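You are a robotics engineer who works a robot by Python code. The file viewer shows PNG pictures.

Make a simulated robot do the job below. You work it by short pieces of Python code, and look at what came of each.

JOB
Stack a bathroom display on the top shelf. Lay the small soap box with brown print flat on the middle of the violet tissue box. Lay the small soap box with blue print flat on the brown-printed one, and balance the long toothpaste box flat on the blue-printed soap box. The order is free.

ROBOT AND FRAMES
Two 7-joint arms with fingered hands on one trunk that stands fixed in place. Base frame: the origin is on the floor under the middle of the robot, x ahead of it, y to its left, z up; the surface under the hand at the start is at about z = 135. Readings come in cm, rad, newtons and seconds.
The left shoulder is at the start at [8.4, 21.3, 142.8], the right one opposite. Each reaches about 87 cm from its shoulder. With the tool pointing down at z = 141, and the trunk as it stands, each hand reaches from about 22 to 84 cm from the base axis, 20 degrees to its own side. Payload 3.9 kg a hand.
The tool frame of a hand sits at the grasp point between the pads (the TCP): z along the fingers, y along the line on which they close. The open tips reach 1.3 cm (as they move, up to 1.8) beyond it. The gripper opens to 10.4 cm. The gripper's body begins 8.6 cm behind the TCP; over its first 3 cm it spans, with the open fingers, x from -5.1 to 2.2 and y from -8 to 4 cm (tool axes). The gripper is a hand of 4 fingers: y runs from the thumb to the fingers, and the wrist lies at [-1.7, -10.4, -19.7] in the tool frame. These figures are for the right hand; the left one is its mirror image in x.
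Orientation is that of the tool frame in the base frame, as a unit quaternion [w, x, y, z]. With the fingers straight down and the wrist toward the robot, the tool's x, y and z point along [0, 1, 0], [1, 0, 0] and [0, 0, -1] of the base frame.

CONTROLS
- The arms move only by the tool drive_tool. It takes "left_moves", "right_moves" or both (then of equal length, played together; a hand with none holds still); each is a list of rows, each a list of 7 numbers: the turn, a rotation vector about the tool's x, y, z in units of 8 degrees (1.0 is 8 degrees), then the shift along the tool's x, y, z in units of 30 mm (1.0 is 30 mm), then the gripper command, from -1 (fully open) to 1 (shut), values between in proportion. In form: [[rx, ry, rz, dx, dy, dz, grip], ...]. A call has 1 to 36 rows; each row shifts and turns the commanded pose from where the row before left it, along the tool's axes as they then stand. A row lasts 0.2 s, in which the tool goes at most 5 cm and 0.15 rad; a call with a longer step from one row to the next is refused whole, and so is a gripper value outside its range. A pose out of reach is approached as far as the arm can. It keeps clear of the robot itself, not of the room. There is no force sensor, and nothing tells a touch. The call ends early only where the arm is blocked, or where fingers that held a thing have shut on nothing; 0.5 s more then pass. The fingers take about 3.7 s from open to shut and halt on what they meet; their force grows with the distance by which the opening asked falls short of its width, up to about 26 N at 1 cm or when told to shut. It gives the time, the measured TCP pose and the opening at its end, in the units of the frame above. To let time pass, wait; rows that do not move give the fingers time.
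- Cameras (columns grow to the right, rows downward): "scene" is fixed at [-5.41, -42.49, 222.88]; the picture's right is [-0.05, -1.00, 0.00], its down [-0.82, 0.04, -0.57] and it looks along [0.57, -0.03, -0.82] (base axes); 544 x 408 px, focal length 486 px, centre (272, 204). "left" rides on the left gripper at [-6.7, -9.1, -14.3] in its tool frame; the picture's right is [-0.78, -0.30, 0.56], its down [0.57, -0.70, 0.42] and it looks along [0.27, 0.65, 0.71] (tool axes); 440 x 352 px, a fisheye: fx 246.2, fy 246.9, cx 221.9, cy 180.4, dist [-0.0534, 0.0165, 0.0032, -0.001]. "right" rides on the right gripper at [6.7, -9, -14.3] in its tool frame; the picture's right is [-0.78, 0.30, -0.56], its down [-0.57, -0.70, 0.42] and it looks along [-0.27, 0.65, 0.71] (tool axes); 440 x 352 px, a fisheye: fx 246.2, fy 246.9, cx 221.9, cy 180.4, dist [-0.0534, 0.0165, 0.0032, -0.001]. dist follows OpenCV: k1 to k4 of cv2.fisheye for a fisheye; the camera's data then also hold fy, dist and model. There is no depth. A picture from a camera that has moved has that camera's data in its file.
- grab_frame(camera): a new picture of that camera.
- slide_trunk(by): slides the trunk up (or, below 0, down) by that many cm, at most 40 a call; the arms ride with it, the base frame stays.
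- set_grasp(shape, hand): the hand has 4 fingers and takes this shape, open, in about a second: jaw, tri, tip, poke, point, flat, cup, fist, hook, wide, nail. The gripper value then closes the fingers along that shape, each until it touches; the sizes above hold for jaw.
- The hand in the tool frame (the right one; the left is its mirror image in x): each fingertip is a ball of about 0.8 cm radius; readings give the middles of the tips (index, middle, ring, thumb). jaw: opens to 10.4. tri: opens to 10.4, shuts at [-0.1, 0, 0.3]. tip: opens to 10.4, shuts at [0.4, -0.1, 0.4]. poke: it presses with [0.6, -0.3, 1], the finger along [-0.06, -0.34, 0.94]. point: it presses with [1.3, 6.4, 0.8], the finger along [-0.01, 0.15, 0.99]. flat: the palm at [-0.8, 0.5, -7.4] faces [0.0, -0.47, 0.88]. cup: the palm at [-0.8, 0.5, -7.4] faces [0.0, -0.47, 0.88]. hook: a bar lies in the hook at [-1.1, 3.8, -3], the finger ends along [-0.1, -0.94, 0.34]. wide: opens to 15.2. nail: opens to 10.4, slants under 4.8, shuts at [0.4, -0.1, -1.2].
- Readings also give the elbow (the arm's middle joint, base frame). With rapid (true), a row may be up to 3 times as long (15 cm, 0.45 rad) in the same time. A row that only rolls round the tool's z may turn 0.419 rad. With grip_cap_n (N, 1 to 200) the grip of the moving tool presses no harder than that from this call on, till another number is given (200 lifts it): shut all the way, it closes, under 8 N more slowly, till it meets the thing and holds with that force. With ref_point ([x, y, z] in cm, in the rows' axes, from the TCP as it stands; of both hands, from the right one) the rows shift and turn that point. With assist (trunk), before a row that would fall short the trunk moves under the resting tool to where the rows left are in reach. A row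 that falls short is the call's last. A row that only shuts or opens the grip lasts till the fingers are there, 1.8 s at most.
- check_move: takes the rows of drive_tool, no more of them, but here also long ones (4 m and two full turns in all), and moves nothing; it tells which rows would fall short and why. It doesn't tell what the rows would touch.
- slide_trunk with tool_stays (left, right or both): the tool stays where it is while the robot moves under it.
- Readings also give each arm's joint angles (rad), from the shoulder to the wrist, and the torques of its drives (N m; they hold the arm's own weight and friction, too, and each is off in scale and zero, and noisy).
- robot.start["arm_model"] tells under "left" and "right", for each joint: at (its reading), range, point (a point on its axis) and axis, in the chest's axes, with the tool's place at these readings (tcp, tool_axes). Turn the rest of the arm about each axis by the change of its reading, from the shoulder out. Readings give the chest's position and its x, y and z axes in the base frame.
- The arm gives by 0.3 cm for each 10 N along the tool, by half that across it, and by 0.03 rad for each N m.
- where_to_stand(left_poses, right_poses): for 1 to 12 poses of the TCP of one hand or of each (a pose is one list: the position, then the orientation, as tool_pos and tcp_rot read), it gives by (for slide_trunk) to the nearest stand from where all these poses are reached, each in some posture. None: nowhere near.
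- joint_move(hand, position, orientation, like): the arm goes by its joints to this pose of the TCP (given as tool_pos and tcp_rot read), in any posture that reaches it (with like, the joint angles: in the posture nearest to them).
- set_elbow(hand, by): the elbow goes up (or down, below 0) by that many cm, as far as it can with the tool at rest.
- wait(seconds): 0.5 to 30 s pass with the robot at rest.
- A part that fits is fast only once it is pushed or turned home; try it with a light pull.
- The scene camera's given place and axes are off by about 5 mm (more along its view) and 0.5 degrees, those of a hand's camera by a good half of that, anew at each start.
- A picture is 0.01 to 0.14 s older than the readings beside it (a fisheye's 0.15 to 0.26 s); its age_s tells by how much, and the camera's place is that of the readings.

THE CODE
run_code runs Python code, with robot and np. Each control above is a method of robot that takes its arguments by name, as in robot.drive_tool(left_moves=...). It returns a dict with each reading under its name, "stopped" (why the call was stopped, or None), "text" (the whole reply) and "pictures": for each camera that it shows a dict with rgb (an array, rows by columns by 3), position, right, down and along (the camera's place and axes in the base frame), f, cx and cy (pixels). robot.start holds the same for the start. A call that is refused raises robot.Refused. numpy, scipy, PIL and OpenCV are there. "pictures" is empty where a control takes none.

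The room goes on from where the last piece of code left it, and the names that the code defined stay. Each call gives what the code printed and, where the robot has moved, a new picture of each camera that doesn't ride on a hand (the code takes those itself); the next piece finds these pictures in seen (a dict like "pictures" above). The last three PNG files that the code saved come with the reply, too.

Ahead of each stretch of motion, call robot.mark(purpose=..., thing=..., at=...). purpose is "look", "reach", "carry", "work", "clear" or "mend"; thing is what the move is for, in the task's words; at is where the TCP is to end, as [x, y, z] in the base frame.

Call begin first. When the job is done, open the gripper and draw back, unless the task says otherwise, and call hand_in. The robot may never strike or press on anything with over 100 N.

Request:
begin()

```text
The code runs in /workdir/runs/start0.
time: 0.0
left_tool_pos: [54.99, -8.83, 152.92]
left_tcp_rot: [0.0, 0.707, 0.708, 0.0]
left_finger_gap: 10.37
left_shape: jaw
left_fingertips: [[-1.16, 5.95, 0.24], [1.14, 6.01, 0.47], [3.58, 5.96, 0.05], [0.08, -6.01, 0.06]]
left_joint angles: [2.388, 0.677, -1.559, 1.471, 1.81, -1.438, 1.281]
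left_joint torques: [14.51, 6.93, 6.07, -5.82, -1.55, -0.01, -0.07]
left_elbow: [27.92, 22.81, 164.74]
right_tool_pos: [30.43, -40.94, 165.77]
right_tcp_rot: [0.0, 0.707, 0.708, 0.0]
right_finger_gap: 10.36
right_shape: jaw
right_fingertips: [[1.23, 5.91, 0.26], [-1.19, 5.97, 0.35], [-3.52, 5.95, -0.06], [0.01, -6.12, 0.1]]
right_joint angles: [1.087, 2.079, 0.091, 1.669, 2.101, -2.011, 0.431]
right_joint torques: [2.05, 6.24, 3.99, -3.17, -0.43, 0.69, 0.04]
right_elbow: [4.92, -47.2, 153.83]
trunk travel left (down, up): [-84.7, 9.3]
chest position: [-0.03, 0.03, 139.43]
chest axes: [[1.0, 0.0, -0.0001], [0.0, 1.0, 0.0002], [0.0001, -0.0002, 1.0]]
at 0 s; pictures: scene
```

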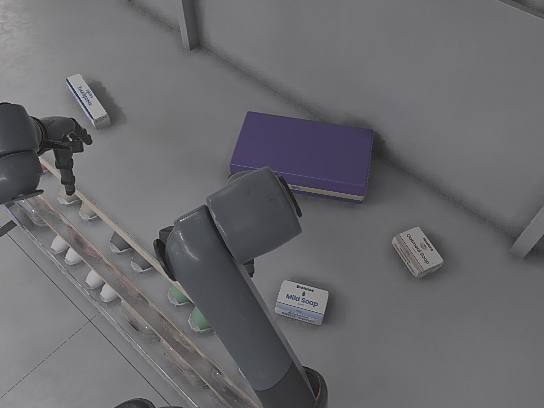

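```python
from PIL import Image
import cv2
print(robot.start.keys())
print(robot.start['arm_model'])
P={}
for c in ['scene','left','right']:
    r=robot.grab_frame(camera=c)
    p=r['pictures'][c]; P[c]=p
    print(c,{k:v for k,v in p.items() if k!='rgb'})
    im=Image.fromarray(p['rgb']); im=im.resize((im.width*2+ (im.width//2 if c=='scene' else 0),im.height*2+(im.height//2 if c=='scene' else 0)),Image.LANCZOS); im.save(c+'.png')
```

```text
dict_keys(['stopped', 'text', 'time', 'left_tool_pos', 'left_tcp_rot', 'left_finger_gap', 'left_shape', 'left_fingertips', 'left_joint angles', 'left_joint torques', 'left_elbow', 'right_tool_pos', 'right_tcp_rot', 'right_finger_gap', 'right_shape', 'right_fingertips', 'right_joint angles', 'right_joint torques', 'right_elbow', 'trunk travel left (down, up)', 'chest position', 'chest axes', 'pictures', 'arm_model'])
{'left': {'at': [2.38674, 0.67754, -1.55823, 1.47079, 1.80973, -1.43867, 1.28072], 'range': [[-1.15192, 2.96706], [-0.40143, 2.56563], [-2.56563, 2.56563], [0.03491, 2.51327], [-2.86234, 2.86234], [-2.00713, 2.00713], [-3.00197, 3.00197]], 'point': [[6.98, 15.38, 0.01], [8.39, 21.28, 3.4], [13.91, 22.6, 9.95], [27.53, 22.79, 25.22], [32.68, 13.17, 28.18], [44.47, -7.08, 33.26], [47.78, -7.08, 28.87]], 'axis': [[0.0, -0.9554, -0.2954], [-0.7285, -0.2024, 0.6545], [-0.6368, -0.1522, -0.7558], [0.7316, 0.1902, -0.6547], [-0.3058, 0.9498, -0.0657], [-0.7651, -0.2862, -0.5767], [-0.602, 0.0001, 0.7985]], 'slides': [False, False, False, False, False, False, False], 'tcp': [54.92, -8.76, 13.61], 'tool_axes': [[-0.0001, 1.0, -0.0003], [1.0, 0.0001, 0.0002], [0.0002, -0.0003, -1.0]]}, 'right': {'at': [1.08717, 2.07799, 0.09041, 1.66888, 2.10138, -2.0101, 0.43022], 'range': [[-1.15192, 2.96706], [-0.40143, 2.56563], [-2.56563, 2.56563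], [0.03491, 2.51327], [-2.86234, 2.86234], [-2.00713, 2.00713], [-3.00197, 3.00197]], 'point': [[6.98, -15.33, 0.01], [8.8, -21.96, 1.06], [7.22, -29.82, 4.36], [4.67, -47.31, 14.68], [8.62, -45.79, 25.17], [19.96, -42.62, 46.06], [23.27, -42.61, 41.66]], 'axis': [[0.0, -0.9553, 0.2957], [-0.4648, -0.2618, -0.8458], [-0.1823, -0.9066, 0.3807], [-0.9049, 0.3061, 0.2958], [0.4007, 0.378, 0.8346], [0.334, -0.9085, 0.2511], [0.6017, 0.0005, -0.7987]], 'slides': [False, False, False, False, False, False, False], 'tcp': [30.4, -40.93, 26.4], 'tool_axes': [[-0.0009, 1.0, -0.0001], [1.0, 0.0009, -0.0001], [-0.0001, -0.0001, -1.0]]}}
scene {'position': array([ -5.41, -42.49, 222.88]), 'right': array([-0.0526, -0.9986,  0.    ]), 'down': array([-0.8174,  0.0431, -0.5744]), 'along': array([ 0.5736, -0.0302, -0.8186]), 'f': 486.2, 'cx': 272.0, 'cy': 204.0, 'age_s': 0.031}
left {'position': array([ 45.72, -15.53, 167.25]), 'right': array([-0.2973, -0.7758, -0.5566]), 'down': array([-0.7018,  0.5728, -0.4235]), 'along': array([ 0.6474,  0.2647, -0.7148]), 'f': 246.2, 'cx': 221.9, 'cy': 180.4, 'fy': 246.9, 'dist': array([-0.0534,  0.0165,  0.0032, -0.001 ]), 'model': 'fisheye', 'age_s': 0.218}
right {'position': array([ 21.24, -34.36, 180.07]), 'right': array([ 0.2981, -0.7751,  0.5572]), 'down': array([-0.7008, -0.574 , -0.4236]), 'along': array([ 0.6482, -0.2642, -0.7142]), 'f': 246.2, 'cx': 221.9, 'cy': 180.4, 'fy': 246.9, 'dist': array([-0.0534,  0.0165,  0.0032, -0.001 ]), 'model': 'fisheye', 'age_s': 0.249}
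at 0 s; pictures: scene.png, left.png, right.png
```

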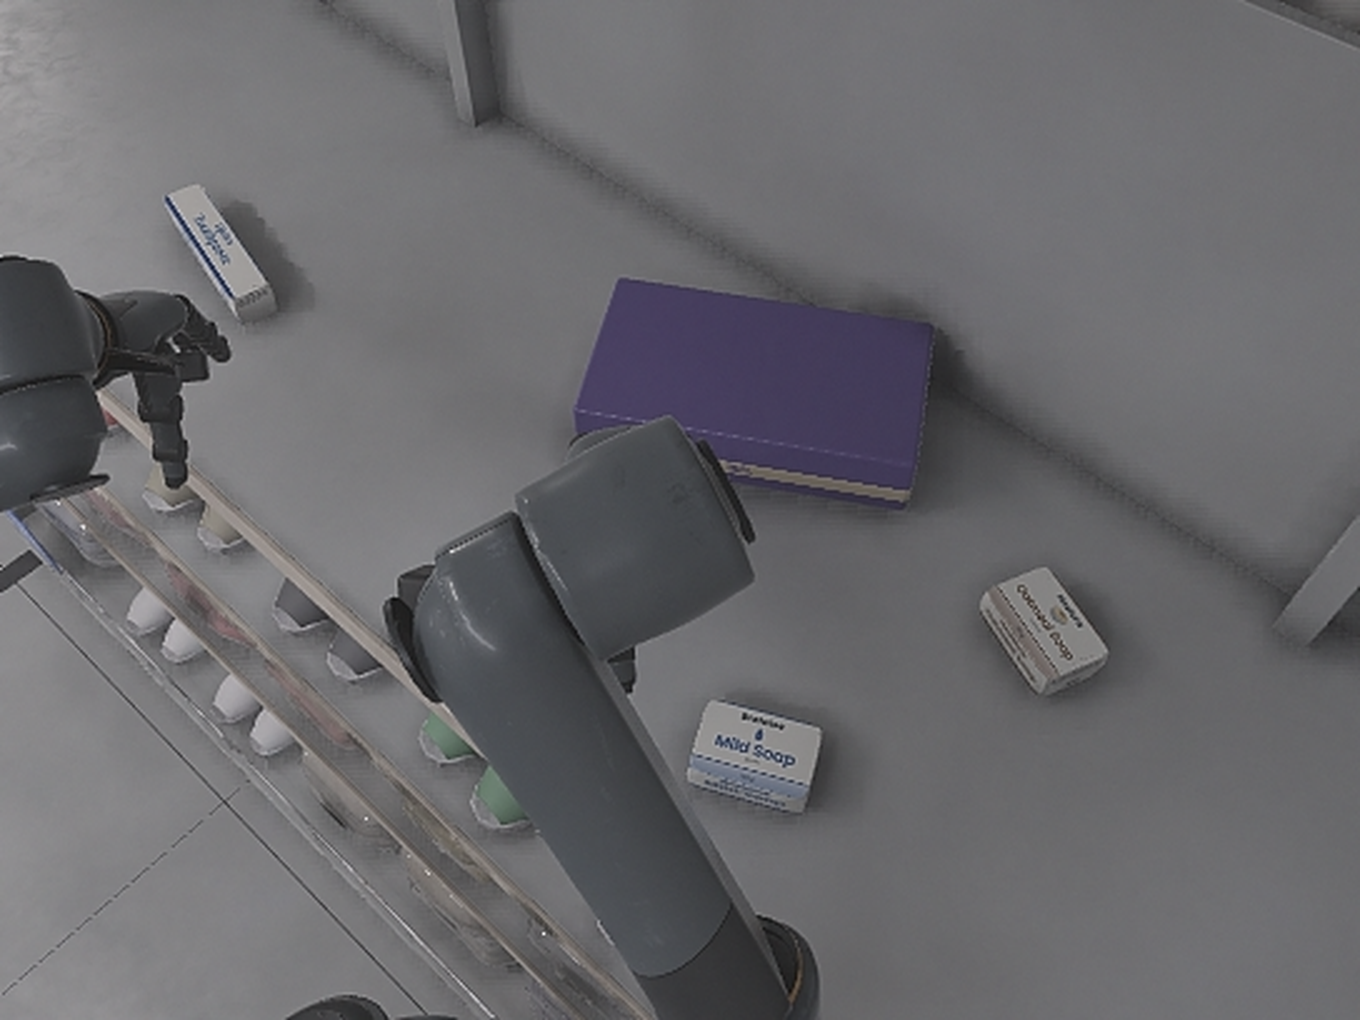

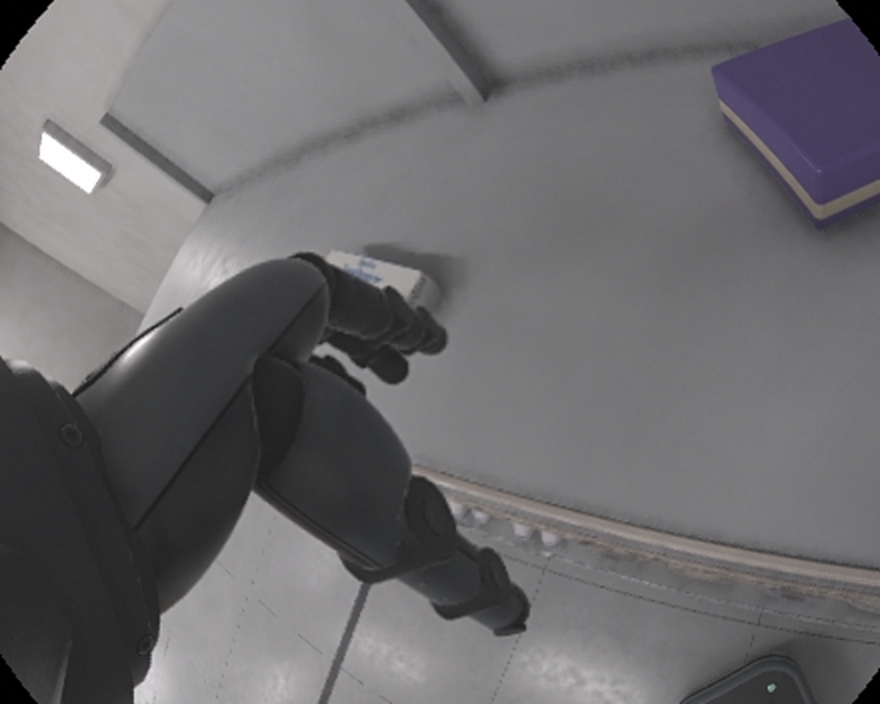

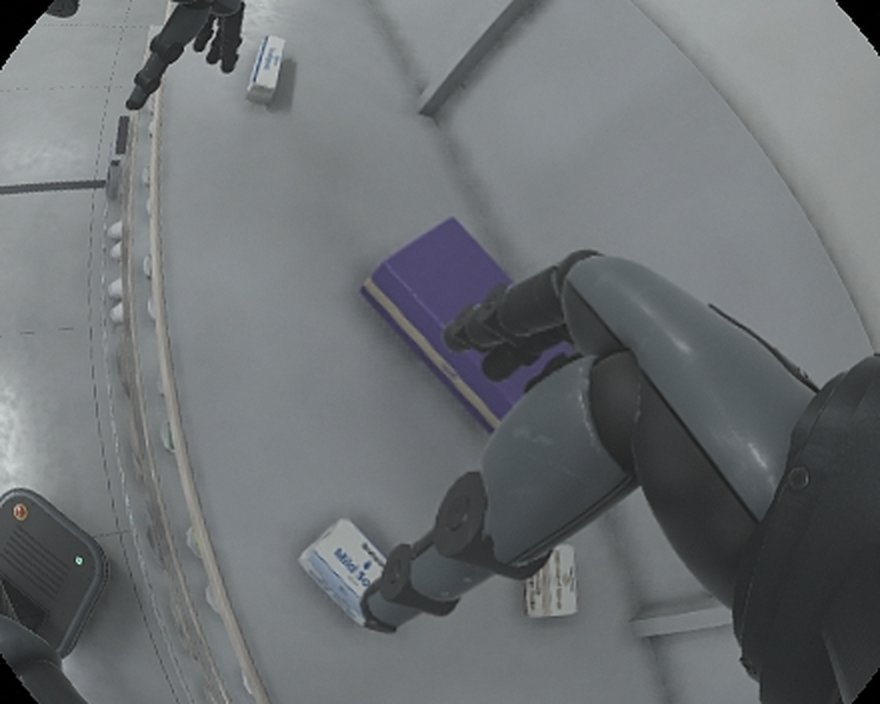

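```python
from PIL import ImageDraw
from scipy.spatial.transform import Rotation as Rot
from scipy.optimize import least_squares
np.set_printoptions(precision=2,suppress=True,linewidth=150)
def ray(p,u,v):
    if p.get('model')=='fisheye':
        K=np.array([[p['f'],0,p['cx']],[0,p['fy'],p['cy']],[0,0,1]])
        xd=(u-p['cx'])/p['f']; yd=(v-p['cy'])/p['fy']; td=np.hypot(xd,yd); t=td; k=p['dist']
        for i in range(20): t=td/(1+k[0]*t**2+k[1]*t**4+k[2]*t**6+k[3]*t**8)
        d=np.array([np.sin(t)*xd/td,np.sin(t)*yd/td,np.cos(t)])
    else:
        d=np.array([(u-p['cx'])/p['f'],(v-p['cy'])/p['f'],1])
    w=d[0]*p['right']+d[1]*p['down']+d[2]*p['along']
    return w/np.linalg.norm(w)
def proj(p,X):
    d=np.atleast_2d(X)-p['position']; x=d@p['right']; y=d@p['down']; z=d@p['along']
    if p.get('model')=='fisheye':
        r=np.hypot(x,y); t=np.arctan2(r,z); k=p['dist']; td=t*(1+k[0]*t**2+k[1]*t**4+k[2]*t**6+k[3]*t**8)
        return np.c_[p['cx']+p['f']*td*x/r,p['cy']+p['fy']*td*y/r]
    return np.c_[p['cx']+p['f']*x/z,p['cy']+p['f']*y/z]
def onz(p,u,v,z):
    d=ray(p,u,v); return p['position']+d*(z-p['position'][2])/d[2]
def tri(obs):
    A=np.zeros((3,3));b=np.zeros(3)
    for p,u,v in obs:
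        d=ray(p,u,v);M=np.eye(3)-np.outer(d,d);A+=M;b+=M@p['position']
    X=np.linalg.solve(A,b)
    return X,[float(np.linalg.norm(np.cross(X-p['position'],ray(p,u,v))).round(2)) for p,u,v in obs]
def avg(c,n=6):
    ps=[robot.grab_frame(camera=c)['pictures'][c] for i in range(n)]
    p=dict(ps[-1]); p['rgb']=np.mean([q['rgb'].astype(float) for q in ps],0).astype(np.uint8); return p
def crop(p,box,s=8,lines=None,gain=1.5,grid=True):
    x0,y0,x1,y1=box
    im=Image.fromarray(np.clip(p['rgb']*float(gain),0,255).astype(np.uint8)).crop(box).resize(((x1-x0)*s,(y1-y0)*s),Image.BICUBIC)
    d=ImageDraw.Draw(im)
    f=lambda u,v:((u-x0+.5)*s,(v-y0+.5)*s)
    if grid:
        for u in range((x0+9)//10*10,x1,10):
            d.text((f(u,0)[0]-8,0),str(u),fill='yellow')
            for v in range((y0+9)//10*10,y1,10):
                a,b=f(u,v); d.ellipse((a-1,b-1,a+1,b+1),fill='yellow')
        for v in range((y0+9)//10*10,y1,10): d.text((0,f(0,v)[1]-5),str(v),fill='yellow')
    for L in (lines or []):
        uv=proj(p,L); d.line([f(*q) for q in uv],fill='red',width=1)
    return im
def cat(ims,name):
    W=sum(i.width for i in ims);H=max(i.height for i in ims);o=Image.new('RGB',(W,H));x=0
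    for i in ims:o.paste(i,(x,0));x+=i.width
    o.save(name)
P0={c:avg(c) for c in P}
S=P0['scene']
cat([crop(S,(55,65,125,140),8),crop(S,(265,270,340,335),8),crop(S,(382,218,452,288),8)],'a.png')
cat([crop(S,(220,100,385,215),7)],'b.png')
cat([crop(P0['right'],(110,8,160,60),10),crop(P0['right'],(142,250,205,320),8),crop(P0['right'],(250,262,300,320),10)],'c.png')
```

```text
at 0 s; pictures: a.png, b.png, c.png
```

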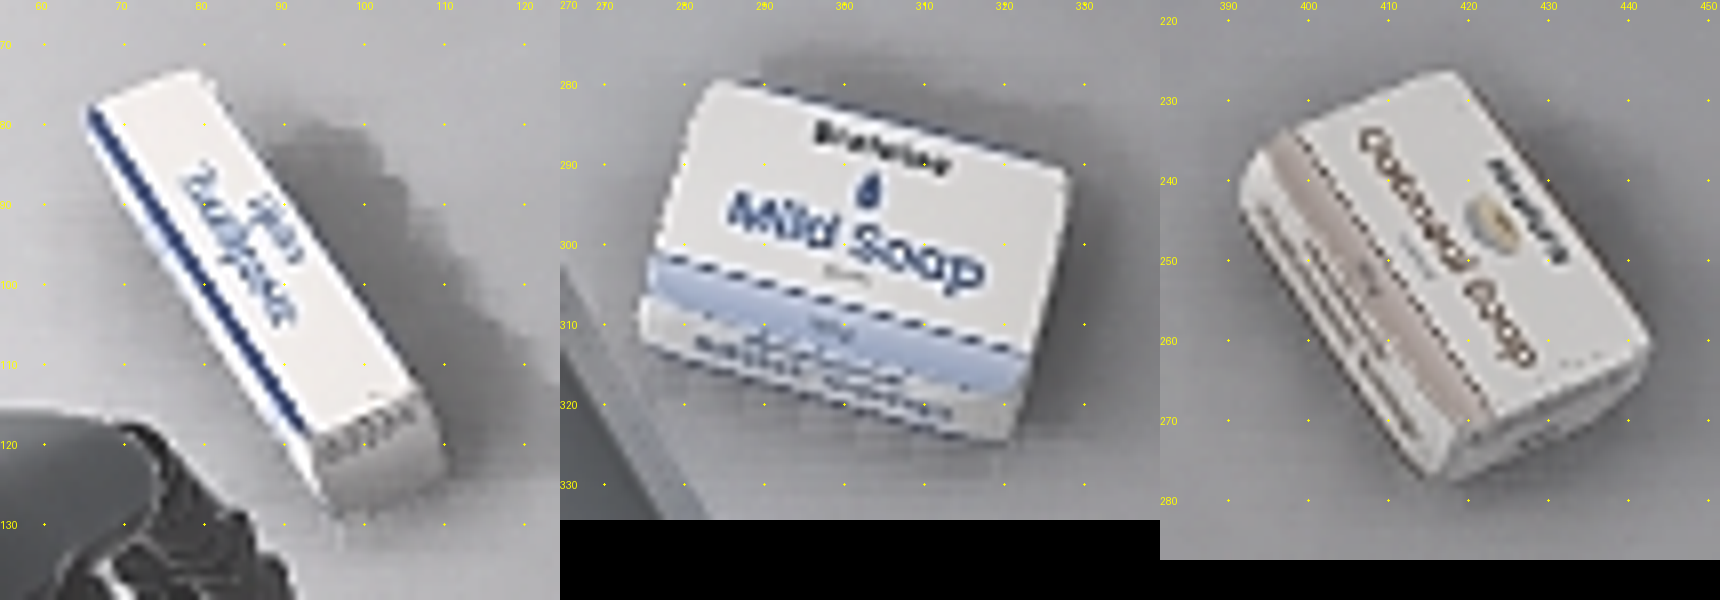

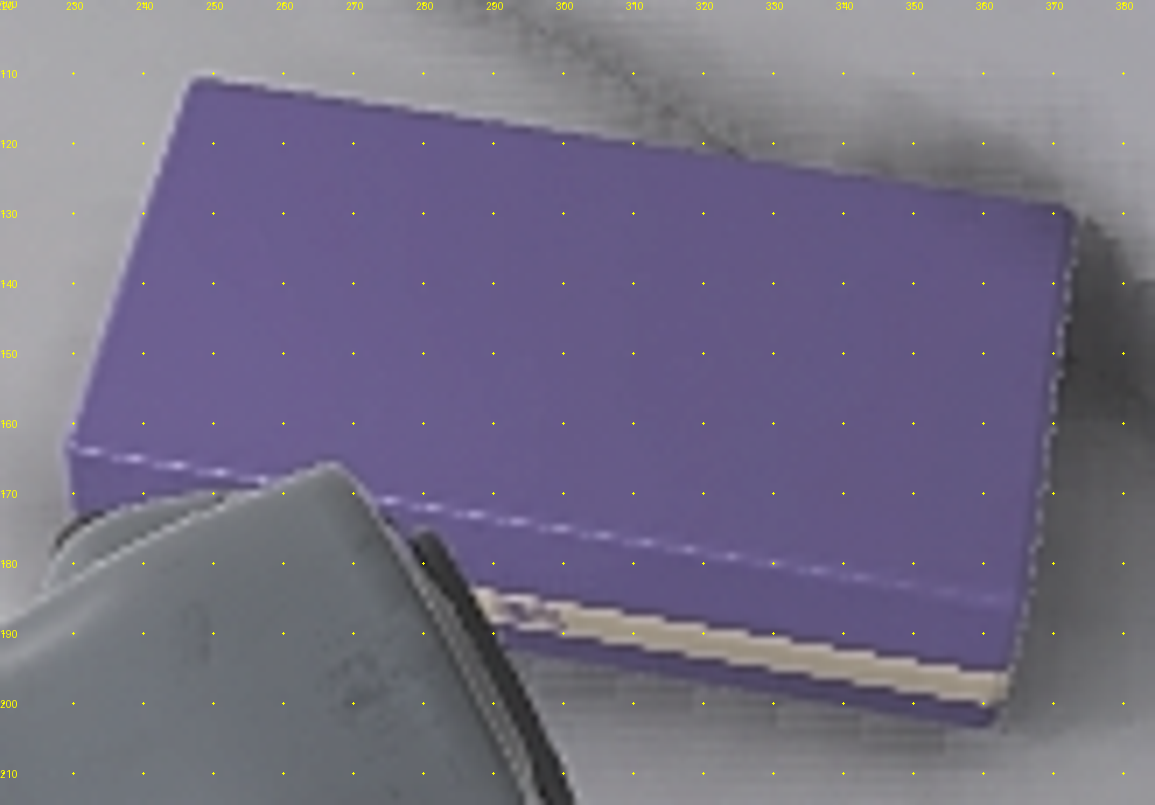

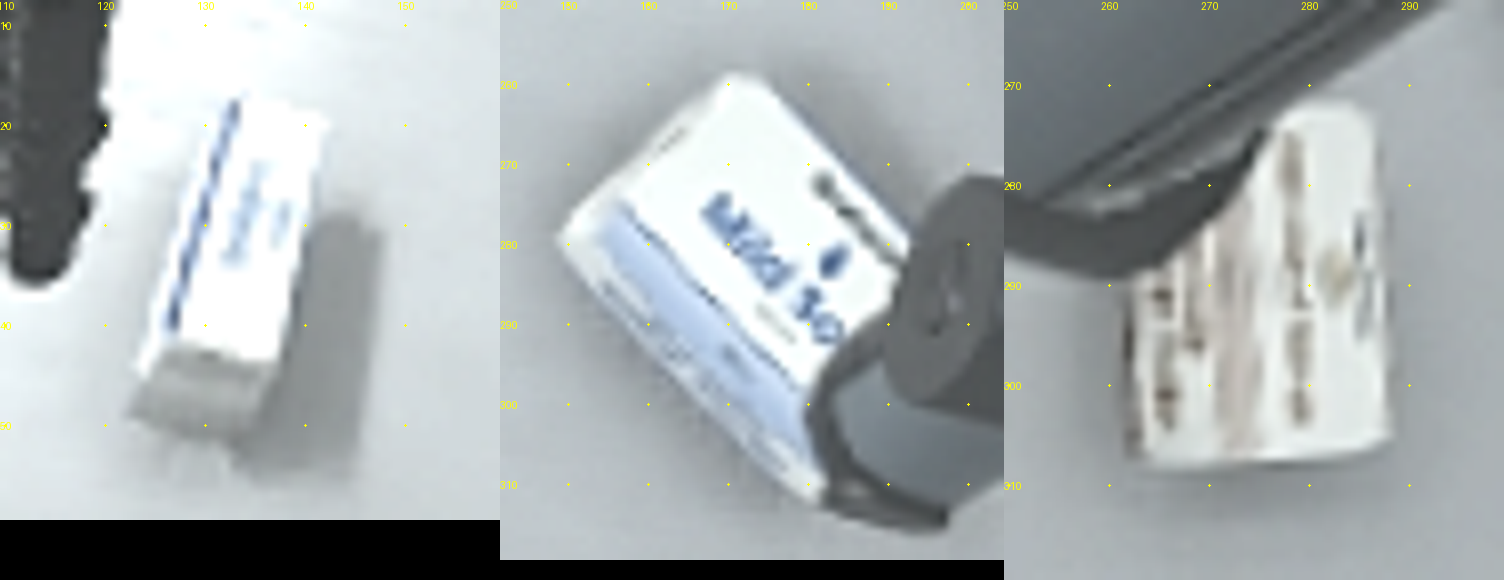

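```python
R0=P0['right'];L0=P0['left']
cat([crop(R0,(170,100,270,225),7,gain=1.3),crop(L0,(345,0,440,125),7,gain=1.3)],'a.png')
cat([crop(R0,(110,8,160,60),12,gain=1.0),crop(L0,(155,115,235,165),10,gain=1.3)],'b.png')
```

```text
at 0 s; pictures: a.png, b.png
```

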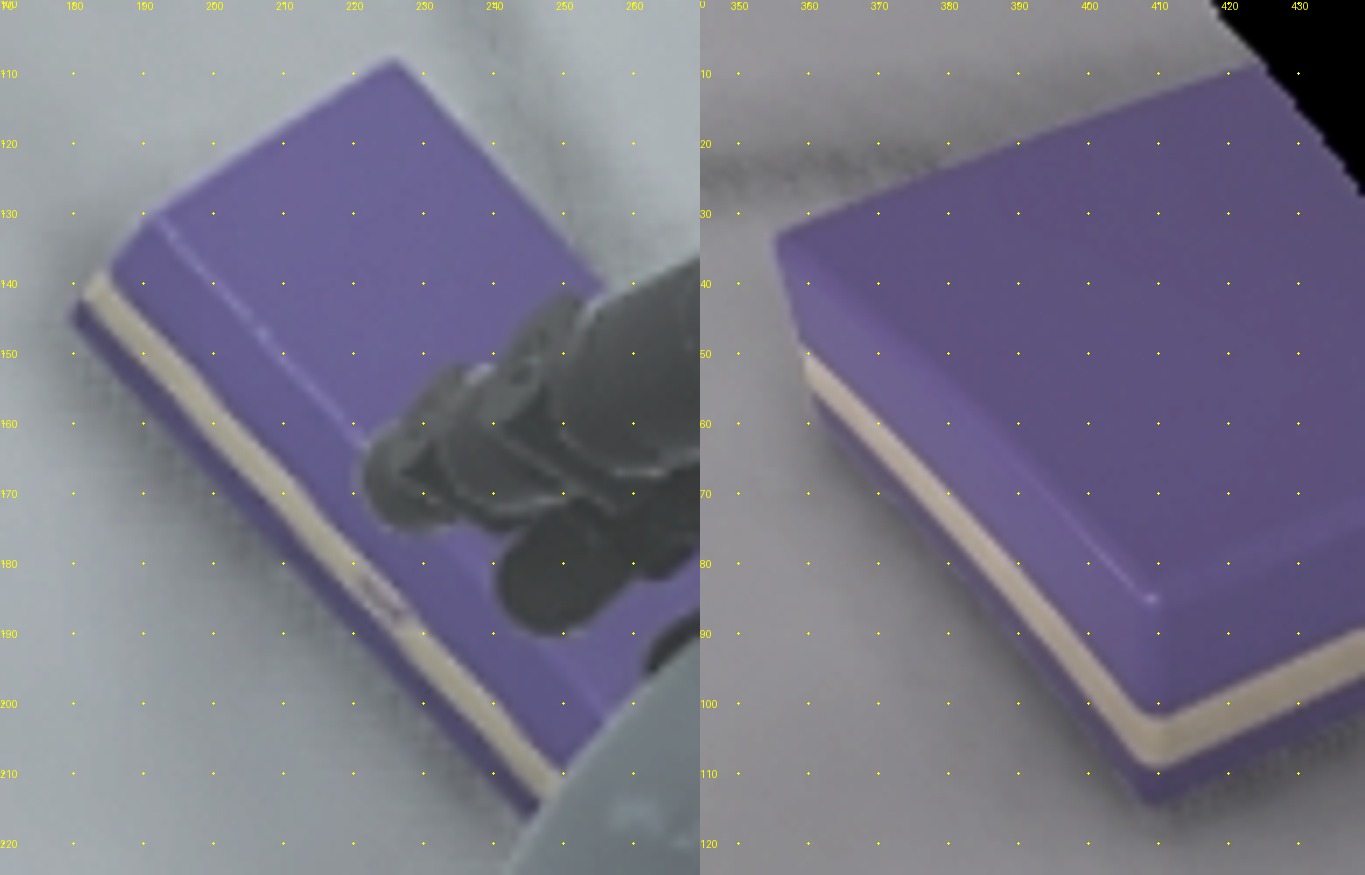

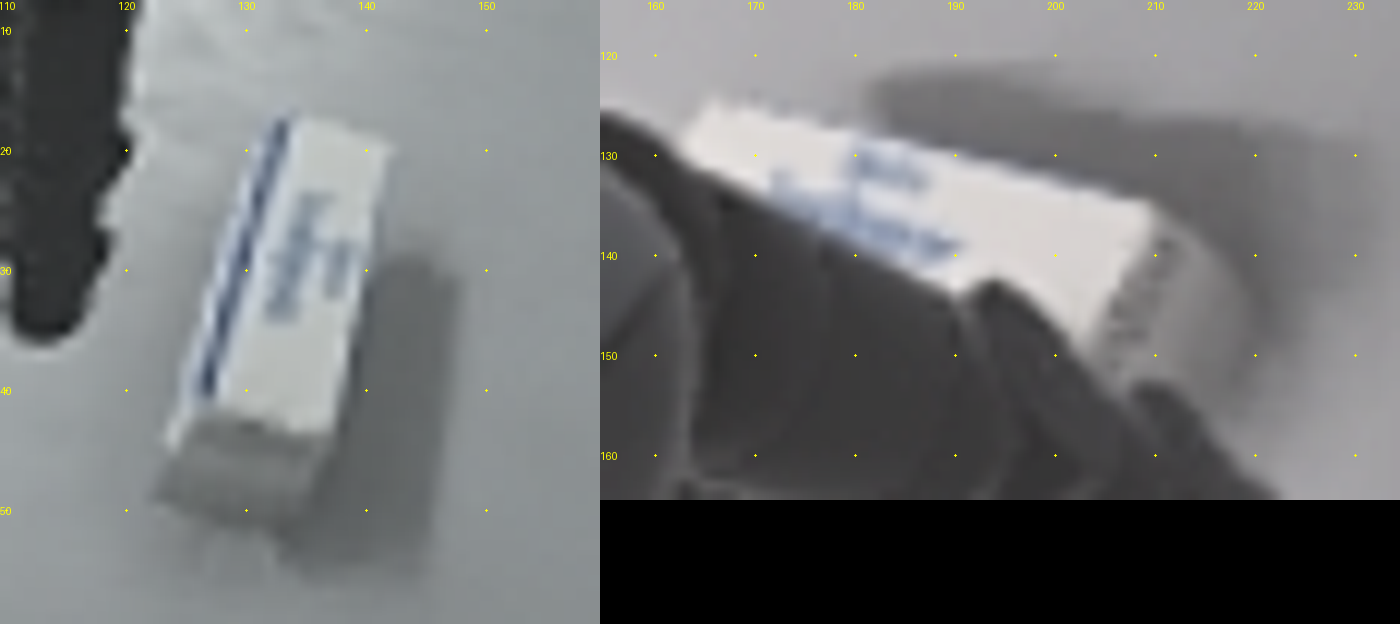

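```python
def T(n,*o):
    X,e=tri(o);print(n,X,e);return X
T('tissue far-left top',(S,247.5,110.5),(R0,226,107.5),(L0,355,33))
T('tissue near-left top',(S,229.3,163.8),(R0,191,130),(L0,409.5,85.5))
T('tissue near-left bottom',(R0,179,145),(L0,409.5,115))
T('tissue label',(S,295,187.3),(R0,224,185))
T('paste far right top',(S,79.7,73.3),(R0,142.5,19.5),(L0,165.5,124))
T('paste near right top',(S,107,113.5),(R0,137.3,43.8),(L0,210.3,135))
T('paste near left top',(S,93.5,119.5),(R0,126,41))
T('paste far left top',(S,65.7,78.5),(R0,132.7,17))
T('paste near left bottom',(S,96.5,129.8),(R0,122,49))
T('paste near right bottom',(S,111,124),(R0,133.5,52.5))
T('blue drop',(S,303.8,294),(R0,183,282.2))
T('blue M',(S,288,296.5),(R0,168.7,275.8))
T('blue 100g',(S,299,311),(R0,171,294.5))
T('brown logo',(S,423.7,246),(R0,282.7,288.7))
T('post1',(S,190,50),(R0,213,57),(L0,241,51))
T('post2',(S,523,258),(R0,318,318))
for n,pts,z in [('tissue',[(247.5,110.5),(374,129.3),(365.5,186),(229.3,163.8)],141.3),('blue',[(284,279.3),(329.3,291),(322.3,320.3),(275.3,307)],138),('brown',[(418,225.8),(444,261),(419.5,273),(394.5,237)],138),('paste',[(79.7,73.3),(107,113.5),(93.5,119.5),(65.7,78.5)],138.5)]:
    X=np.array([onz(S,u,v,z) for u,v in pts]);print(n,X.mean(0));print(X)
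    print([ (np.linalg.norm(X[i]-X[i-1]).round(2),np.degrees(np.arctan2(*(X[i]-X[i-1])[1::-1])).round(1)) for i in range(4)])
print('wall',[onz(S,u,v,135) for u,v in [(200,46),(325,122),(385,157),(514,240)]])
print('edge',[onz(S,u,v,135) for u,v in [(42,157),(120,232),(180,286)]])
```

```text
tissue far-left top [ 79.05 -41.13 141.43] [0.07, 0.27, 0.21]
tissue near-left top [ 62.79 -36.77 141.46] [0.02, 0.22, 0.22]
tissue near-left bottom [ 62.75 -36.78 135.02] [0.26, 0.26]
tissue label [ 58.27 -50.81 138.21] [0.15, 0.15]
paste far right top [ 97.61   2.38 139.03] [0.26, 0.28, 0.45]
paste near right top [ 83.44  -6.55 138.21] [0.28, 0.33, 0.3]
paste near left top [ 80.05  -4.29 139.33] [0.05, 0.05]
paste far left top [ 95.52   5.31 139.05] [0.02, 0.02]
paste near left bottom [ 79.73  -4.19 136.21] [0.11, 0.11]
paste near right bottom [ 81.65  -7.52 136.12] [0.22, 0.22]
blue drop [ 33.07 -50.56 138.17] [0.12, 0.12]
blue M [ 32.87 -47.6  137.89] [0.15, 0.15]
blue 100g [ 29.85 -49.42 137.91] [0.14, 0.14]
brown logo [ 42.23 -75.5  138.22] [0.17, 0.17]
post1 [113.09 -25.46 134.09] [0.83, 1.54, 0.82]
post2 [ 39.78 -95.96 135.78] [0.19, 0.19]
tissue [ 67.2  -53.33 141.3 ]
[[ 79.09 -41.13 141.3 ]
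 [ 71.46 -70.   141.3 ]
 [ 55.34 -65.39 141.3 ]
 [ 62.91 -36.78 141.3 ]]
[(np.float64(16.74), np.float64(-15.0)), (np.float64(29.87), np.float64(-104.8)), (np.float64(16.76), np.float64(164.0)), (np.float64(29.59), np.float64(75.2))]
blue [ 32.01 -50.21 138.  ]
[[ 36.28 -47.   138.  ]
 [ 33.39 -55.4  138.  ]
 [ 27.68 -53.43 138.  ]
 [ 30.71 -45.   138.  ]]
[(np.float64(5.91), np.float64(-19.7)), (np.float64(8.89), np.float64(-109.0)), (np.float64(6.04), np.float64(160.9)), (np.float64(8.95), np.float64(70.2))]
brown [ 41.59 -74.41 138.  ]
[[ 46.98 -75.48 138.  ]
 [ 38.58 -78.75 138.  ]
 [ 36.24 -73.33 138.  ]
 [ 44.56 -70.09 138.  ]]
[(np.float64(5.9), np.float64(-65.8)), (np.float64(9.01), np.float64(-158.7)), (np.float64(5.9), np.float64(113.4)), (np.float64(8.93), np.float64(21.3))]
paste [ 89.45  -0.67 138.5 ]
[[ 98.02   2.38 138.5 ]
 [ 82.75  -6.84 138.5 ]
 [ 80.87  -3.88 138.5 ]
 [ 96.16   5.64 138.5 ]]
[(np.float64(3.76), np.float64(-60.4)), (np.float64(17.83), np.float64(-148.9)), (np.float64(3.51), np.float64(122.4)), (np.float64(18.01), np.float64(31.9))]
wall [array([112.38, -28.07, 135.  ]), array([ 80.52, -60.31, 135.  ]), array([ 68.34, -73.18, 135.  ]), array([ 44.28, -95.97, 135.  ])]
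edge [array([ 72.61,   7.96, 135.  ]), array([ 50.62, -13.14, 135.  ]), array([ 37.37, -26.55, 135.  ])]
at 0 s; pictures: none, as the robot has not moved
```

```python
AM=robot.start['arm_model']; CH=np.array(robot.start['chest position'])
def fk(h,q,full=False):
    m=AM[h]; R=np.eye(3); t=np.zeros(3); pts=[]
    for i in range(7):
        a=np.array(m['axis'][i]);p=np.array(m['point'][i]); pts.append(R@p+t)
        Ri=Rot.from_rotvec(a/np.linalg.norm(a)*(q[i]-m['at'][i])).as_matrix()
        t=t+R@(p-Ri@p); R=R@Ri
    X=R@np.array(m['tcp'])+t; RR=R@np.array(m['tool_axes']).T
    return (X,RR,np.array(pts)) if full else (X,RR)
def ik(h,pos,R,q0=None,dz=0):
    m=AM[h]; rg=np.array(m['range']); q0=np.clip(np.array(m['at'] if q0 is None else q0),rg[:,0]+.03,rg[:,1]-.03)
    def f(q):
        X,RR=fk(h,q); return np.r_[X+CH+[0,0,dz]-pos,30*Rot.from_matrix(RR@R.T).as_rotvec(),0.02*(q-q0)]
    s=least_squares(f,q0,bounds=(rg[:,0]+.02,rg[:,1]-.02),max_nfev=60)
    return s.x,np.linalg.norm(s.fun[:6])
def ori(yaw,ty=0,tx=0):
    # yaw: heading of tool y. ty: fingers lean toward tool +x. tx: fingers lean toward heading
    a=np.radians(yaw); y=np.array([np.cos(a),np.sin(a),0]); z=np.array([0,0,-1.]); x=np.cross(y,z)
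    R=np.c_[x,y,z]
    return R@Rot.from_euler('x',-tx,degrees=True).as_matrix()@Rot.from_euler('y',ty,degrees=True).as_matrix()
def quat(R):
    q=Rot.from_matrix(R).as_quat(); return [float(q[3]),*map(float,q[:3])]
def mat(q): return Rot.from_quat([*q[1:],q[0]]).as_matrix()
def pose(p,R): return [*map(float,p),*quat(R)]
pc=np.array([89.5,-0.7,137]); ax=np.array([np.cos(np.radians(31.5)),np.sin(np.radians(31.5)),0])
for off in [0,2,4,6,7]:
  for tx in [0,10]:
    out=[]
    for ty in [20,30,35,40,45,50,60]:
        R=ori(-58.5,ty,tx); r=robot.where_to_stand(right_poses=[pose(pc-off*ax,R)])
        out.append((ty,r.get('by')))
    print(off,tx,out)
print(r)
```

```text
0 0 [(20, None), (30, None), (35, None), (40, None), (45, None), (50, None), (60, None)]
0 10 [(20, None), (30, None), (35, None), (40, None), (45, None), (50, None), (60, None)]
2 0 [(20, None), (30, None), (35, None), (40, None), (45, None), (50, None), (60, None)]
2 10 [(20, None), (30, None), (35, None), (40, None), (45, None), (50, None), (60, None)]
4 0 [(20, None), (30, None), (35, None), (40, None), (45, None), (50, None), (60, 0.0)]
4 10 [(20, None), (30, None), (35, None), (40, None), (45, None), (50, None), (60, 0.0)]
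6 0 [(20, None), (30, None), (35, None), (40, None), (45, 0.0), (50, 0.0), (60, 0.0)]
6 10 [(20, None), (30, None), (35, None), (40, None), (45, 0.0), (50, 0.0), (60, 0.0)]
7 0 [(20, None), (30, None), (35, None), (40, None), (45, 0.0), (50, 0.0), (60, 0.0)]
7 10 [(20, None), (30, None), (35, None), (40, 0.0), (45, 0.0), (50, 0.0), (60, 0.0)]
{'stopped': None, 'text': 'by: 0.0', 'by': 0.0, 'pictures': {}}
at 0 s; pictures: scene
```

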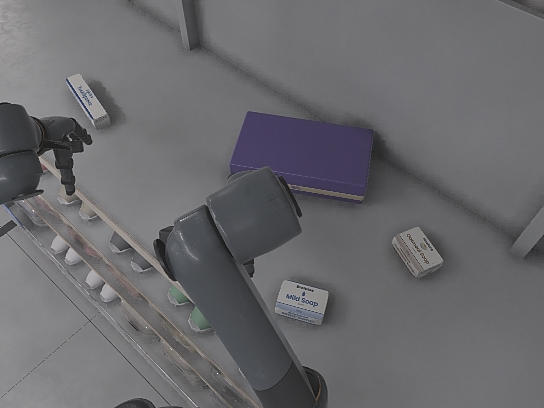

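```python
def minoff(h,R,dz=0,z=137):
    q=None;best=None
    seeds=[AM[h]['at'],[1.5,0.3,0,0.6,0,0,0],[1.5,0.3,-1,0.6,1.5,-.5,0.3]]
    for s in seeds:
        q=s
        for off in np.arange(12,-1,-0.5):
            p=pc-off*ax; p[2]=z
            q,e=ik(h,p,R,q,dz)
            if e>0.08: break
            if best is None or off<best[0]: best=(off,q)
        if best is not None: break
    return best
for h in ['right','left']:
  for yaw in [-58.5,-48,-38]:
    for tx in [0,15]:
        out=[]
        for ty in [30,40,50,60,70]:
            b=minoff(h,ori(yaw,ty,tx)); out.append((ty,None if b is None else float(b[0])))
        print(h,yaw,tx,out, None if b is None else b[1])
```

```text
right -58.5 0 [(30, 6.5), (40, 3.5), (50, 1.0), (60, -0.5), (70, -0.5)] [ 1.47  0.23 -1.16  0.6   0.19 -0.79  2.69]
right -58.5 15 [(30, 5.5), (40, 2.5), (50, 0.5), (60, -0.5), (70, -0.5)] [ 1.42  0.19 -1.15  0.54 -0.13 -0.76  2.72]
right -48 0 [(30, 5.5), (40, 2.5), (50, 0.0), (60, -0.5), (70, -0.5)] [ 1.41  0.32 -1.08  0.71  0.25 -0.63  2.52]
right -48 15 [(30, 3.5), (40, 1.0), (50, -0.5), (60, -0.5), (70, -0.5)] [ 1.3   0.21 -0.81  0.62 -0.3  -0.55  2.49]
right -38 0 [(30, 5.0), (40, 2.5), (50, 0.0), (60, -0.5), (70, -0.5)] [ 1.37  0.33 -0.95  0.71  0.44 -0.48  2.18]
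right -38 15 [(30, 2.0), (40, 0.0), (50, -0.5), (60, -0.5), (70, -0.5)] [ 1.33  0.34 -1.02  0.66 -0.09 -0.34  2.51]
left -58.5 0 [(30, 11.0), (40, 7.5), (50, 4.5), (60, 2.0), (70, -0.5)] [ 1.81  0.04 -2.46  0.36  1.54 -0.31 -0.01]
left -58.5 15 [(30, 5.0), (40, 2.5), (50, 0.0), (60, -0.5), (70, -0.5)] [ 1.72  0.27 -2.01  0.58  0.33 -0.36  0.87]
left -48 0 [(30, 12.0), (40, 9.0), (50, 6.5), (60, 4.5), (70, 3.0)] [ 1.8  -0.   -2.17  0.37  1.18 -0.62  0.13]
left -48 15 [(30, 4.5), (40, 2.5), (50, 1.0), (60, 0.0), (70, 0.0)] [ 1.76  0.02 -2.49  0.33  1.03 -0.46  0.72]
left -38 0 [(30, None), (40, 12.0), (50, 10.5), (60, 9.0), (70, 8.0)] [ 1.9  -0.15 -2.49  0.36  1.52 -0.82  0.24]
left -38 15 [(30, 5.0), (40, 4.0), (50, 3.5), (60, 3.5), (70, 4.5)] [ 1.77 -0.06 -2.25  0.34  0.95 -0.77  0.63]
at 0 s; pictures: none, as the robot has not moved
```

```python
st=robot.start
def cur(h,s=None):
    s=s or st
    return np.array(s[h+'_tool_pos'],float),mat(s[h+'_tcp_rot'])
def rows_from(p,R,poses):
    out=[]
    for p1,R1,g in poses:
        rv=Rot.from_matrix(R.T@R1).as_rotvec()/np.radians(8); d=R.T@(np.array(p1)-p)/3
        out.append([*map(float,rv),*map(float,d),float(g)]); p,R=np.array(p1,float),R1
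    return out
p0,Rr=cur('right')
for ty,tx,yaw in [(45,0,-58.5),(50,0,-58.5),(50,10,-50)]:
    R=ori(yaw,ty,tx)
    ps=[(np.array([60,-40,160.]),ori(-35,ty/2),-1),(np.array([75,-15,150.]),R,-1)]+[(pc-o*ax,R,-1) for o in [8,7,6,5,4,3,2,1,0]]
    r=robot.check_move(right_moves=rows_from(p0,Rr,ps)); print(ty,tx,yaw,r['text']);print()
print(r.keys())
```

```text
45 0 -58.5 right hand would fall short: row 2, 3, 4, 5, 6, 7, 8, 9, 10, 11 (row 2: joint 2 at its end (1 is at the shoulder); short by 10.2 cm and 0.175 rad; no clear posture reaches the last pose from here; with assist the robot looks for a place from which the rows are in reach)
right fingertips at the last pose, as now bent (base frame): [[93.5, -5.2, 137.6], [92.2, -6.1, 135.9], [90.5, -7.0, 134.5], [86.5, 4.4, 136.9]]

50 0 -58.5 right hand would fall short: row 2, 3, 4, 5, 6, 7, 8, 9, 10, 11 (row 2: joint 2 at its end (1 is at the shoulder); short by 7.8 cm and 0.157 rad; no clear posture reaches the last pose from here; with assist the robot looks for a place from which the rows are in reach)
right fingertips at the last pose, as now bent (base frame): [[93.4, -5.3, 137.7], [92.3, -6.1, 135.8], [90.7, -6.9, 134.3], [86.4, 4.4, 136.9]]

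50 10 -50 right hand would fall short: row 2, 3, 4, 5, 6, 7, 8, 9, 10, 11 (row 2: joint 2 at its end (1 is at the shoulder); short by 5.3 cm and 0.087 rad; another posture of the arm reaches the last pose; with assist the robot looks for a place from which the rows are in reach)
right fingertips at the last pose, as now bent (base frame): [[93.9, -4.5, 138.8], [93.1, -5.7, 137.0], [91.8, -7.0, 135.4], [85.8, 3.8, 135.9]]

dict_keys(['stopped', 'text', 'right hand would fall short', 'right fingertips at the last pose, as now bent (base frame)', 'pictures'])
at 0 s; pictures: scene
```

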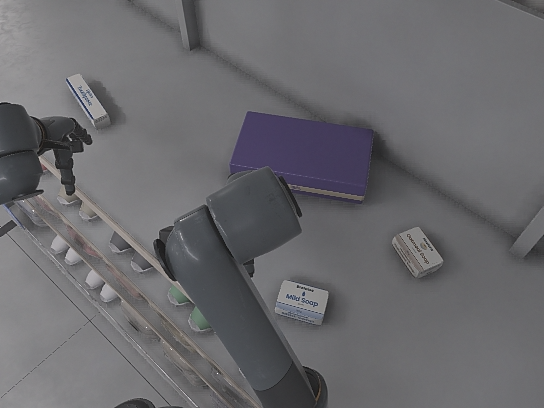

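```python
BR=np.array([41.6,-74.4,136.6]); BL=np.array([32.0,-50.2,136.6]); TS=np.array([67.2,-53.3,141.4])
up=lambda z:np.array([0,0,float(z)])
ps=[(BR+up(8),ori(-68),-1),(BR,ori(-68),-1),(BR+up(10),ori(-60),1),(TS+up(6),ori(-15),1),(TS+up(1.6),ori(-15),1),(TS+up(8),ori(-15),-1),(BL+up(12),ori(-19.5),-1),(BL,ori(-19.5),-1),(BL+up(12),ori(-19.5),-1),(TS+up(8),ori(-15),1),(TS+up(4.6),ori(-15),1),(TS+up(11),ori(-15),-1)]
print(robot.check_move(right_moves=rows_from(p0,Rr,ps))['text'])
for seed in [AM['right']['at'],AM['left']['at']]:
    q=np.array(seed);print()
    for p,R,g in ps:
        q,e=ik('right',p,R,q); print(p,q,round(e,2),fk('right',q,True)[2][3]+CH)
for p,R,g in ps: print(p,robot.where_to_stand(right_poses=[pose(p,R)])['by'])
```

```text
every row is in reach
right fingertips at the last pose, as now bent (base frame): [[73.2, -53.7, 152.1], [72.7, -56.0, 152.0], [72.0, -58.3, 152.4], [61.4, -51.8, 152.3]]

[ 41.6 -74.4 144.6] [ 0.61  2.09 -0.56  1.34  1.52 -1.36  0.89] 0.0 [  7.49 -47.88 153.3 ]
[ 41.6 -74.4 136.6] [ 0.57  2.19 -0.81  1.52  1.6  -1.09  1.02] 0.0 [  6.03 -47.   154.72]
[ 41.6 -74.4 146.6] [ 0.68  2.06 -0.54  1.27  1.54 -1.37  0.7 ] 0.0 [  7.73 -48.13 152.85]
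[ 67.2 -53.3 147.4] [ 1.53  1.23 -0.82  0.87  1.25 -1.49  0.19] 0.0 [ 28.08 -42.22 149.01]
[ 67.2 -53.3 143. ] [ 1.37  1.31 -0.79  1.05  1.29 -1.42  0.27] 0.0 [ 26.24 -44.47 146.61]
[ 67.2 -53.3 149.4] [ 1.61  1.17 -0.82  0.76  1.21 -1.52  0.14] 0.0 [ 29.11 -40.65 150.37]
[ 32.  -50.2 148.6] [ 1.89  2.51 -1.18  2.19  1.84 -1.61  0.47] 0.0 [ -5.63 -46.33 145.91]
[ 32.  -50.2 136.6] [ 1.98  2.55 -1.56  2.33  1.63 -1.46  0.51] 4.15 [ -5.64 -46.58 143.5 ]
[ 32.  -50.2 148.6] [ 2.09  2.48 -1.31  2.19  1.77 -1.7   0.49] 0.0 [ -3.88 -47.49 143.86]
[ 67.2 -53.3 149.4] [ 1.86  1.27 -1.44  0.79  1.63 -1.35  0.18] 0.0 [ 26.78 -40.97 154.05]
[ 67.2 -53.3 146. ] [ 1.8   1.36 -1.45  0.96  1.64 -1.28  0.25] 0.0 [ 25.12 -43.05 152.79]
[ 67.2 -53.3 152.4] [ 1.94  1.1  -1.44  0.47  1.62 -1.42  0.04] 0.0 [ 29.52 -36.8  155.61]

[ 41.6 -74.4 144.6] [ 2.06  2.01 -1.8   1.37  1.25 -1.49  0.87] 0.0 [  8.14 -49.43 149.88]
[ 41.6 -74.4 136.6] [ 1.99  2.11 -1.92  1.53  1.24 -1.32  0.99] 0.0 [  5.59 -49.65 148.27]
[ 41.6 -74.4 146.6] [ 2.11  1.99 -1.78  1.32  1.29 -1.48  0.69] 0.0 [  8.44 -49.35 150.17]
[ 67.2 -53.3 147.4] [ 1.9   1.33 -1.59  0.9   1.71 -1.28  0.22] 0.0 [ 25.43 -42.03 154.23]
[ 67.2 -53.3 143. ] [ 1.84  1.42 -1.62  1.07  1.71 -1.18  0.29] 0.0 [ 23.79 -43.92 152.93]
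[ 67.2 -53.3 149.4] [ 1.93  1.27 -1.58  0.79  1.72 -1.32  0.17] 0.0 [ 26.47 -40.7  154.91]
[ 32.  -50.2 148.6] [ 2.09  2.48 -1.31  2.19  1.77 -1.7   0.49] 0.0 [ -3.91 -47.48 143.9 ]
[ 32.  -50.2 136.6] [ 1.98  2.55 -1.56  2.33  1.63 -1.46  0.51] 4.15 [ -5.64 -46.58 143.5 ]
[ 32.  -50.2 148.6] [ 2.09  2.48 -1.31  2.19  1.77 -1.7   0.49] 0.0 [ -3.88 -47.49 143.86]
[ 67.2 -53.3 149.4] [ 1.86  1.27 -1.44  0.79  1.63 -1.35  0.18] 0.0 [ 26.78 -40.97 154.05]
[ 67.2 -53.3 146. ] [ 1.8   1.36 -1.45  0.96  1.64 -1.28  0.25] 0.0 [ 25.12 -43.05 152.79]
[ 67.2 -53.3 152.4] [ 1.94  1.1  -1.44  0.47  1.62 -1.42  0.04] 0.0 [ 29.52 -36.8  155.61]
[ 41.6 -74.4 144.6] 0.0
[ 41.6 -74.4 136.6] 0.0
[ 41.6 -74.4 146.6] 0.0
[ 67.2 -53.3 147.4] None
[ 67.2 -53.3 143. ] 0.0
[ 67.2 -53.3 149.4] None
[ 32.  -50.2 148.6] 0.0
[ 32.  -50.2 136.6] 0.0
[ 32.  -50.2 148.6] 0.0
[ 67.2 -53.3 149.4] None
[ 67.2 -53.3 146. ] None
[ 67.2 -53.3 152.4] None
at 0 s; pictures: scene
```

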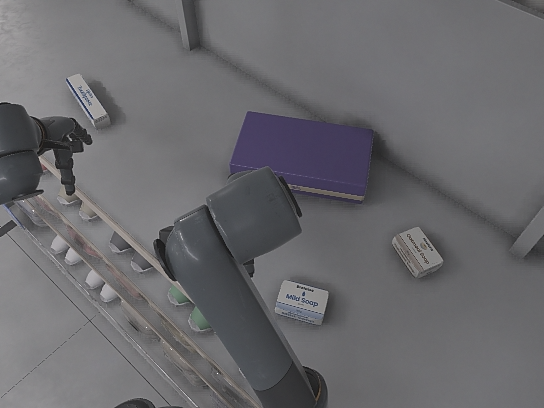

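```python
rng=np.random.default_rng(0)
def sols(h,p,R,dz,n=40):
    rg=np.array(AM[h]['range']);o=[]
    for i in range(n):
        q,e=ik(h,p,R,rng.uniform(rg[:,0],rg[:,1]),dz)
        if e<0.1:o.append((q,fk(h,q,True)[2][3]+CH+up(dz)))
    return sorted(o,key=lambda a:a[1][2])
for name,p,R in [('brown',BR,ori(-68)),('blue',BL,ori(-19.5)),('stack',TS+up(9),ori(-15)),('paste',pc-3*ax,ori(-58.5,47)),('pplace',TS+up(8)-3*np.array([.26,.97,0]),ori(-15,47))]:
    for dz in [0,5,9]:
        o=sols('right',p,R,dz,25); print(name,dz,len(o))
        for q,e in (o[:1]+o[-1:]): print('    ',q,e)
```

```text
brown 0 18
     [ 0.42  1.17  0.55  1.37  0.38 -1.82  0.55] [ 17.18 -48.66 132.07]
     [ 2.79  1.14  2.55  1.43  2.45 -0.59  0.75] [ 16.17 -37.93 165.35]
brown 5 20
     [ 0.49  0.93  0.68  1.4   0.09 -1.79  0.39] [ 20.41 -45.41 132.44]
     [2.43 0.93 2.18 1.52 0.78 0.46 2.69] [ 23.83 -34.75 168.38]
brown 9 21
     [ 0.5   0.8   0.76  1.41 -0.04 -1.72  0.33] [ 21.5  -43.19 133.85]
     [ 2.3   0.92  2.48  1.35 -2.84 -0.43  0.14] [ 26.89 -34.81 169.67]
blue 0 8
     [-0.25  1.    1.12  2.38  1.28 -1.99  0.46] [  2.7  -47.96 126.48]
     [ 2.59  0.27  1.91  2.07 -1.83 -1.14 -1.45] [ 24.14 -15.76 166.67]
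blue 5 12
     [-0.32  0.86  1.05  2.45  1.16 -1.9   0.4 ] [  0.45 -45.54 128.19]
     [2.95 0.48 2.   2.49 1.37 0.68 1.21] [ 13.98 -20.52 176.63]
blue 9 11
     [-0.17  0.64  0.94  2.48  0.92 -1.99  0.24] [  3.83 -41.31 126.7 ]
     [ 2.95  0.64  2.18  2.16 -2.04 -0.56 -1.53] [ 14.12 -25.03 180.32]
stack 0 9
     [1.84 0.66 1.46 0.69 2.   1.53 2.48] [ 33.98 -31.64 152.62]
     [2.12 0.7  2.07 0.7  1.29 1.29 2.45] [ 31.29 -30.88 158.04]
stack 5 12
     [ 1.33  1.03 -0.24  0.89  0.79 -1.63  0.1 ] [ 31.04 -40.42 149.12]
     [2.3  0.81 2.55 0.88 0.75 1.   2.46] [ 28.37 -31.8  166.11]
stack 9 15
     [ 1.22  0.82  0.16  0.95  0.4  -1.69 -0.02] [ 33.3  -37.59 148.55]
     [2.24 0.66 2.39 1.07 1.07 0.97 2.29] [ 30.58 -28.56 169.15]
paste 0 13
     [ 1.52  0.07 -0.56  0.47  0.1  -1.1   1.99] [ 36.86 -13.43 140.05]
     [ 2.02  0.24 -2.36  0.76  1.7  -0.74  2.42] [ 35.59 -14.64 151.33]
paste 5 17
     [ 1.43  0.13 -0.78  0.59  0.22 -1.08  2.11] [ 37.17 -15.72 142.29]
     [ 1.96  0.25 -2.34  0.82  1.54 -0.71  2.57] [ 36.31 -15.46 154.61]
paste 9 16
     [ 1.35 -0.22  0.73  0.76  2.26  0.94 -1.72] [ 34.95 -10.85 142.88]
     [ 1.94 -0.23  2.37  0.76  0.91  0.47 -1.73] [ 33.9   -7.   154.35]
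pplace 0 0
pplace 5 0
pplace 9 0
at 0 s; pictures: none, as the robot has not moved
```

```python
from scipy.spatial.transform import Slerp
from scipy.ndimage import gaussian_filter1d
def G(gap): return float(np.clip(1-2*gap/10.4,-1,1))
grip={'left':-1.0,'right':-1.0}
def path(h,wps,v=4.0,w=0.125,blend=0.5,n=None,start=None):
    p,R=start or cur(h); W=[(p,R,grip[h])]+[(np.array(a,float),b,c) for a,b,c in wps]
    T_=[0]
    for a,b in zip(W,W[1:]):
        T_.append(T_[-1]+max(np.linalg.norm(b[0]-a[0])/v,Rot.from_matrix(a[1].T@b[1]).magnitude()/w,0.05))
    T_=np.array(T_);N=1000;t=np.linspace(0,T_[-1],N)
    R0_=W[0][1]
    rv=(Rot.from_matrix(R0_).inv()*Slerp(T_,Rot.from_matrix([a[1] for a in W]))(t)).as_rotvec()
    X=np.c_[np.array([np.interp(t,T_,[a[0][k] for a in W]) for k in range(3)]).T,rv,np.interp(t,T_,[a[2] for a in W])]
    if blend and len(W)>2:
        E=np.r_[2*X[0]-X[:0:-1],X,2*X[-1]-X[-2::-1]]
        X=gaussian_filter1d(E,blend*N/T_[-1],axis=0)[N-1:2*N-1]
    n=n or int(np.ceil(T_[-1]+1.9))
    sp=np.minimum(1,np.minimum((np.arange(n)+1)/2.5,(n-np.arange(n))/3.2)); s=np.cumsum(sp)/sp.sum()
    out=[]
    for si in s:
        x=np.array([np.interp(si*(N-1),np.arange(N),X[:,k]) for k in range(7)])
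        out.append((x[:3],R0_@Rot.from_rotvec(x[3:6]).as_matrix(),float(np.clip(x[6],-1,1))))
    return rows_from(p,R,out),out
def show(r,h='right'):
    print('t',r['time'],'stopped',r['stopped'])
    for k in ['tool_pos','tcp_rot','finger_gap','fingertips','joint angles','joint torques','elbow']: print(' ',k,r[h+'_'+k])
    print('  chest',r.get('chest position'))
def go(wps,h='right',check=True,kw={},**k):
    global st
    rows,out=path(h,wps,**k)
    if check:
        c=robot.check_move(**{h+'_moves':rows})
        if 'every row is in reach' not in c['text']: print('NOT MOVED',c['text']); return None
    r=robot.drive_tool(**{h+'_moves':rows},**kw); st=r; grip[h]=rows[-1][6]; show(r,h)
    p,R=cur(h); print('  rows',len(rows),'err',p-wps[-1][0],np.degrees(Rot.from_matrix(R@wps[-1][1].T).as_rotvec()))
    return r
def boxlines(c,yaw,L,Wd,H,R=None):
    # c: centre
    R=Rot.from_euler('z',yaw,degrees=True).as_matrix() if R is None else R
    cs=np.array([[1,1],[1,-1],[-1,-1],[-1,1],[1,1]])*[L/2,Wd/2]
    def dens(A): return np.concatenate([np.linspace(a,b,8) for a,b in zip(A,A[1:])])
    top=np.c_[cs,np.full(5,H/2)]@R.T+c; bot=np.c_[cs,np.full(5,-H/2)]@R.T+c
    return [dens(top),dens(bot)]+[np.array([top[i],bot[i]]) for i in range(4)]
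Rb=ori(-68.3); gB=np.array([41.6,-74.4,137.3])+0.5*Rb[:,0]
robot.mark(purpose='reach',thing='small soap box with brown print',at=gB.tolist())
go([(gB+up(14),Rb,G(9)),(gB+up(6),Rb,G(9))])
R1=avg('right',4);S1=avg('scene',4)
bl=boxlines(np.array([41.6,-74.4,136.5]),21.5,8.95,5.9,3)
crop(R1,(0,0,440,352),3,lines=bl,gain=1.2,grid=False).save('a.png')
```

```text
t 3.4 stopped None
  tool_pos [42.19, -74.48, 143.13]
  tcp_rot [0.0, 0.982, 0.189, -0.001]
  finger_gap 9.04
  fingertips [[1.16, 5.24, 0.34], [-1.11, 5.34, 0.4], [-3.4, 5.32, 0.0], [-0.02, -5.34, 0.33]]
  joint angles [0.508, 2.11, -0.52, 1.351, 1.555, -1.304, 0.915]
  joint torques [5.12, 17.95, 8.53, -4.3, -0.85, 0.54, 0.05]
  elbow [7.75, -47.67, 153.53]
  chest [-0.03, -0.11, 139.38]
  rows 14 err [ 0.13 -0.26 -0.17] [-0.02  0.11  0.09]
at 3 s; pictures: scene, a.png
```

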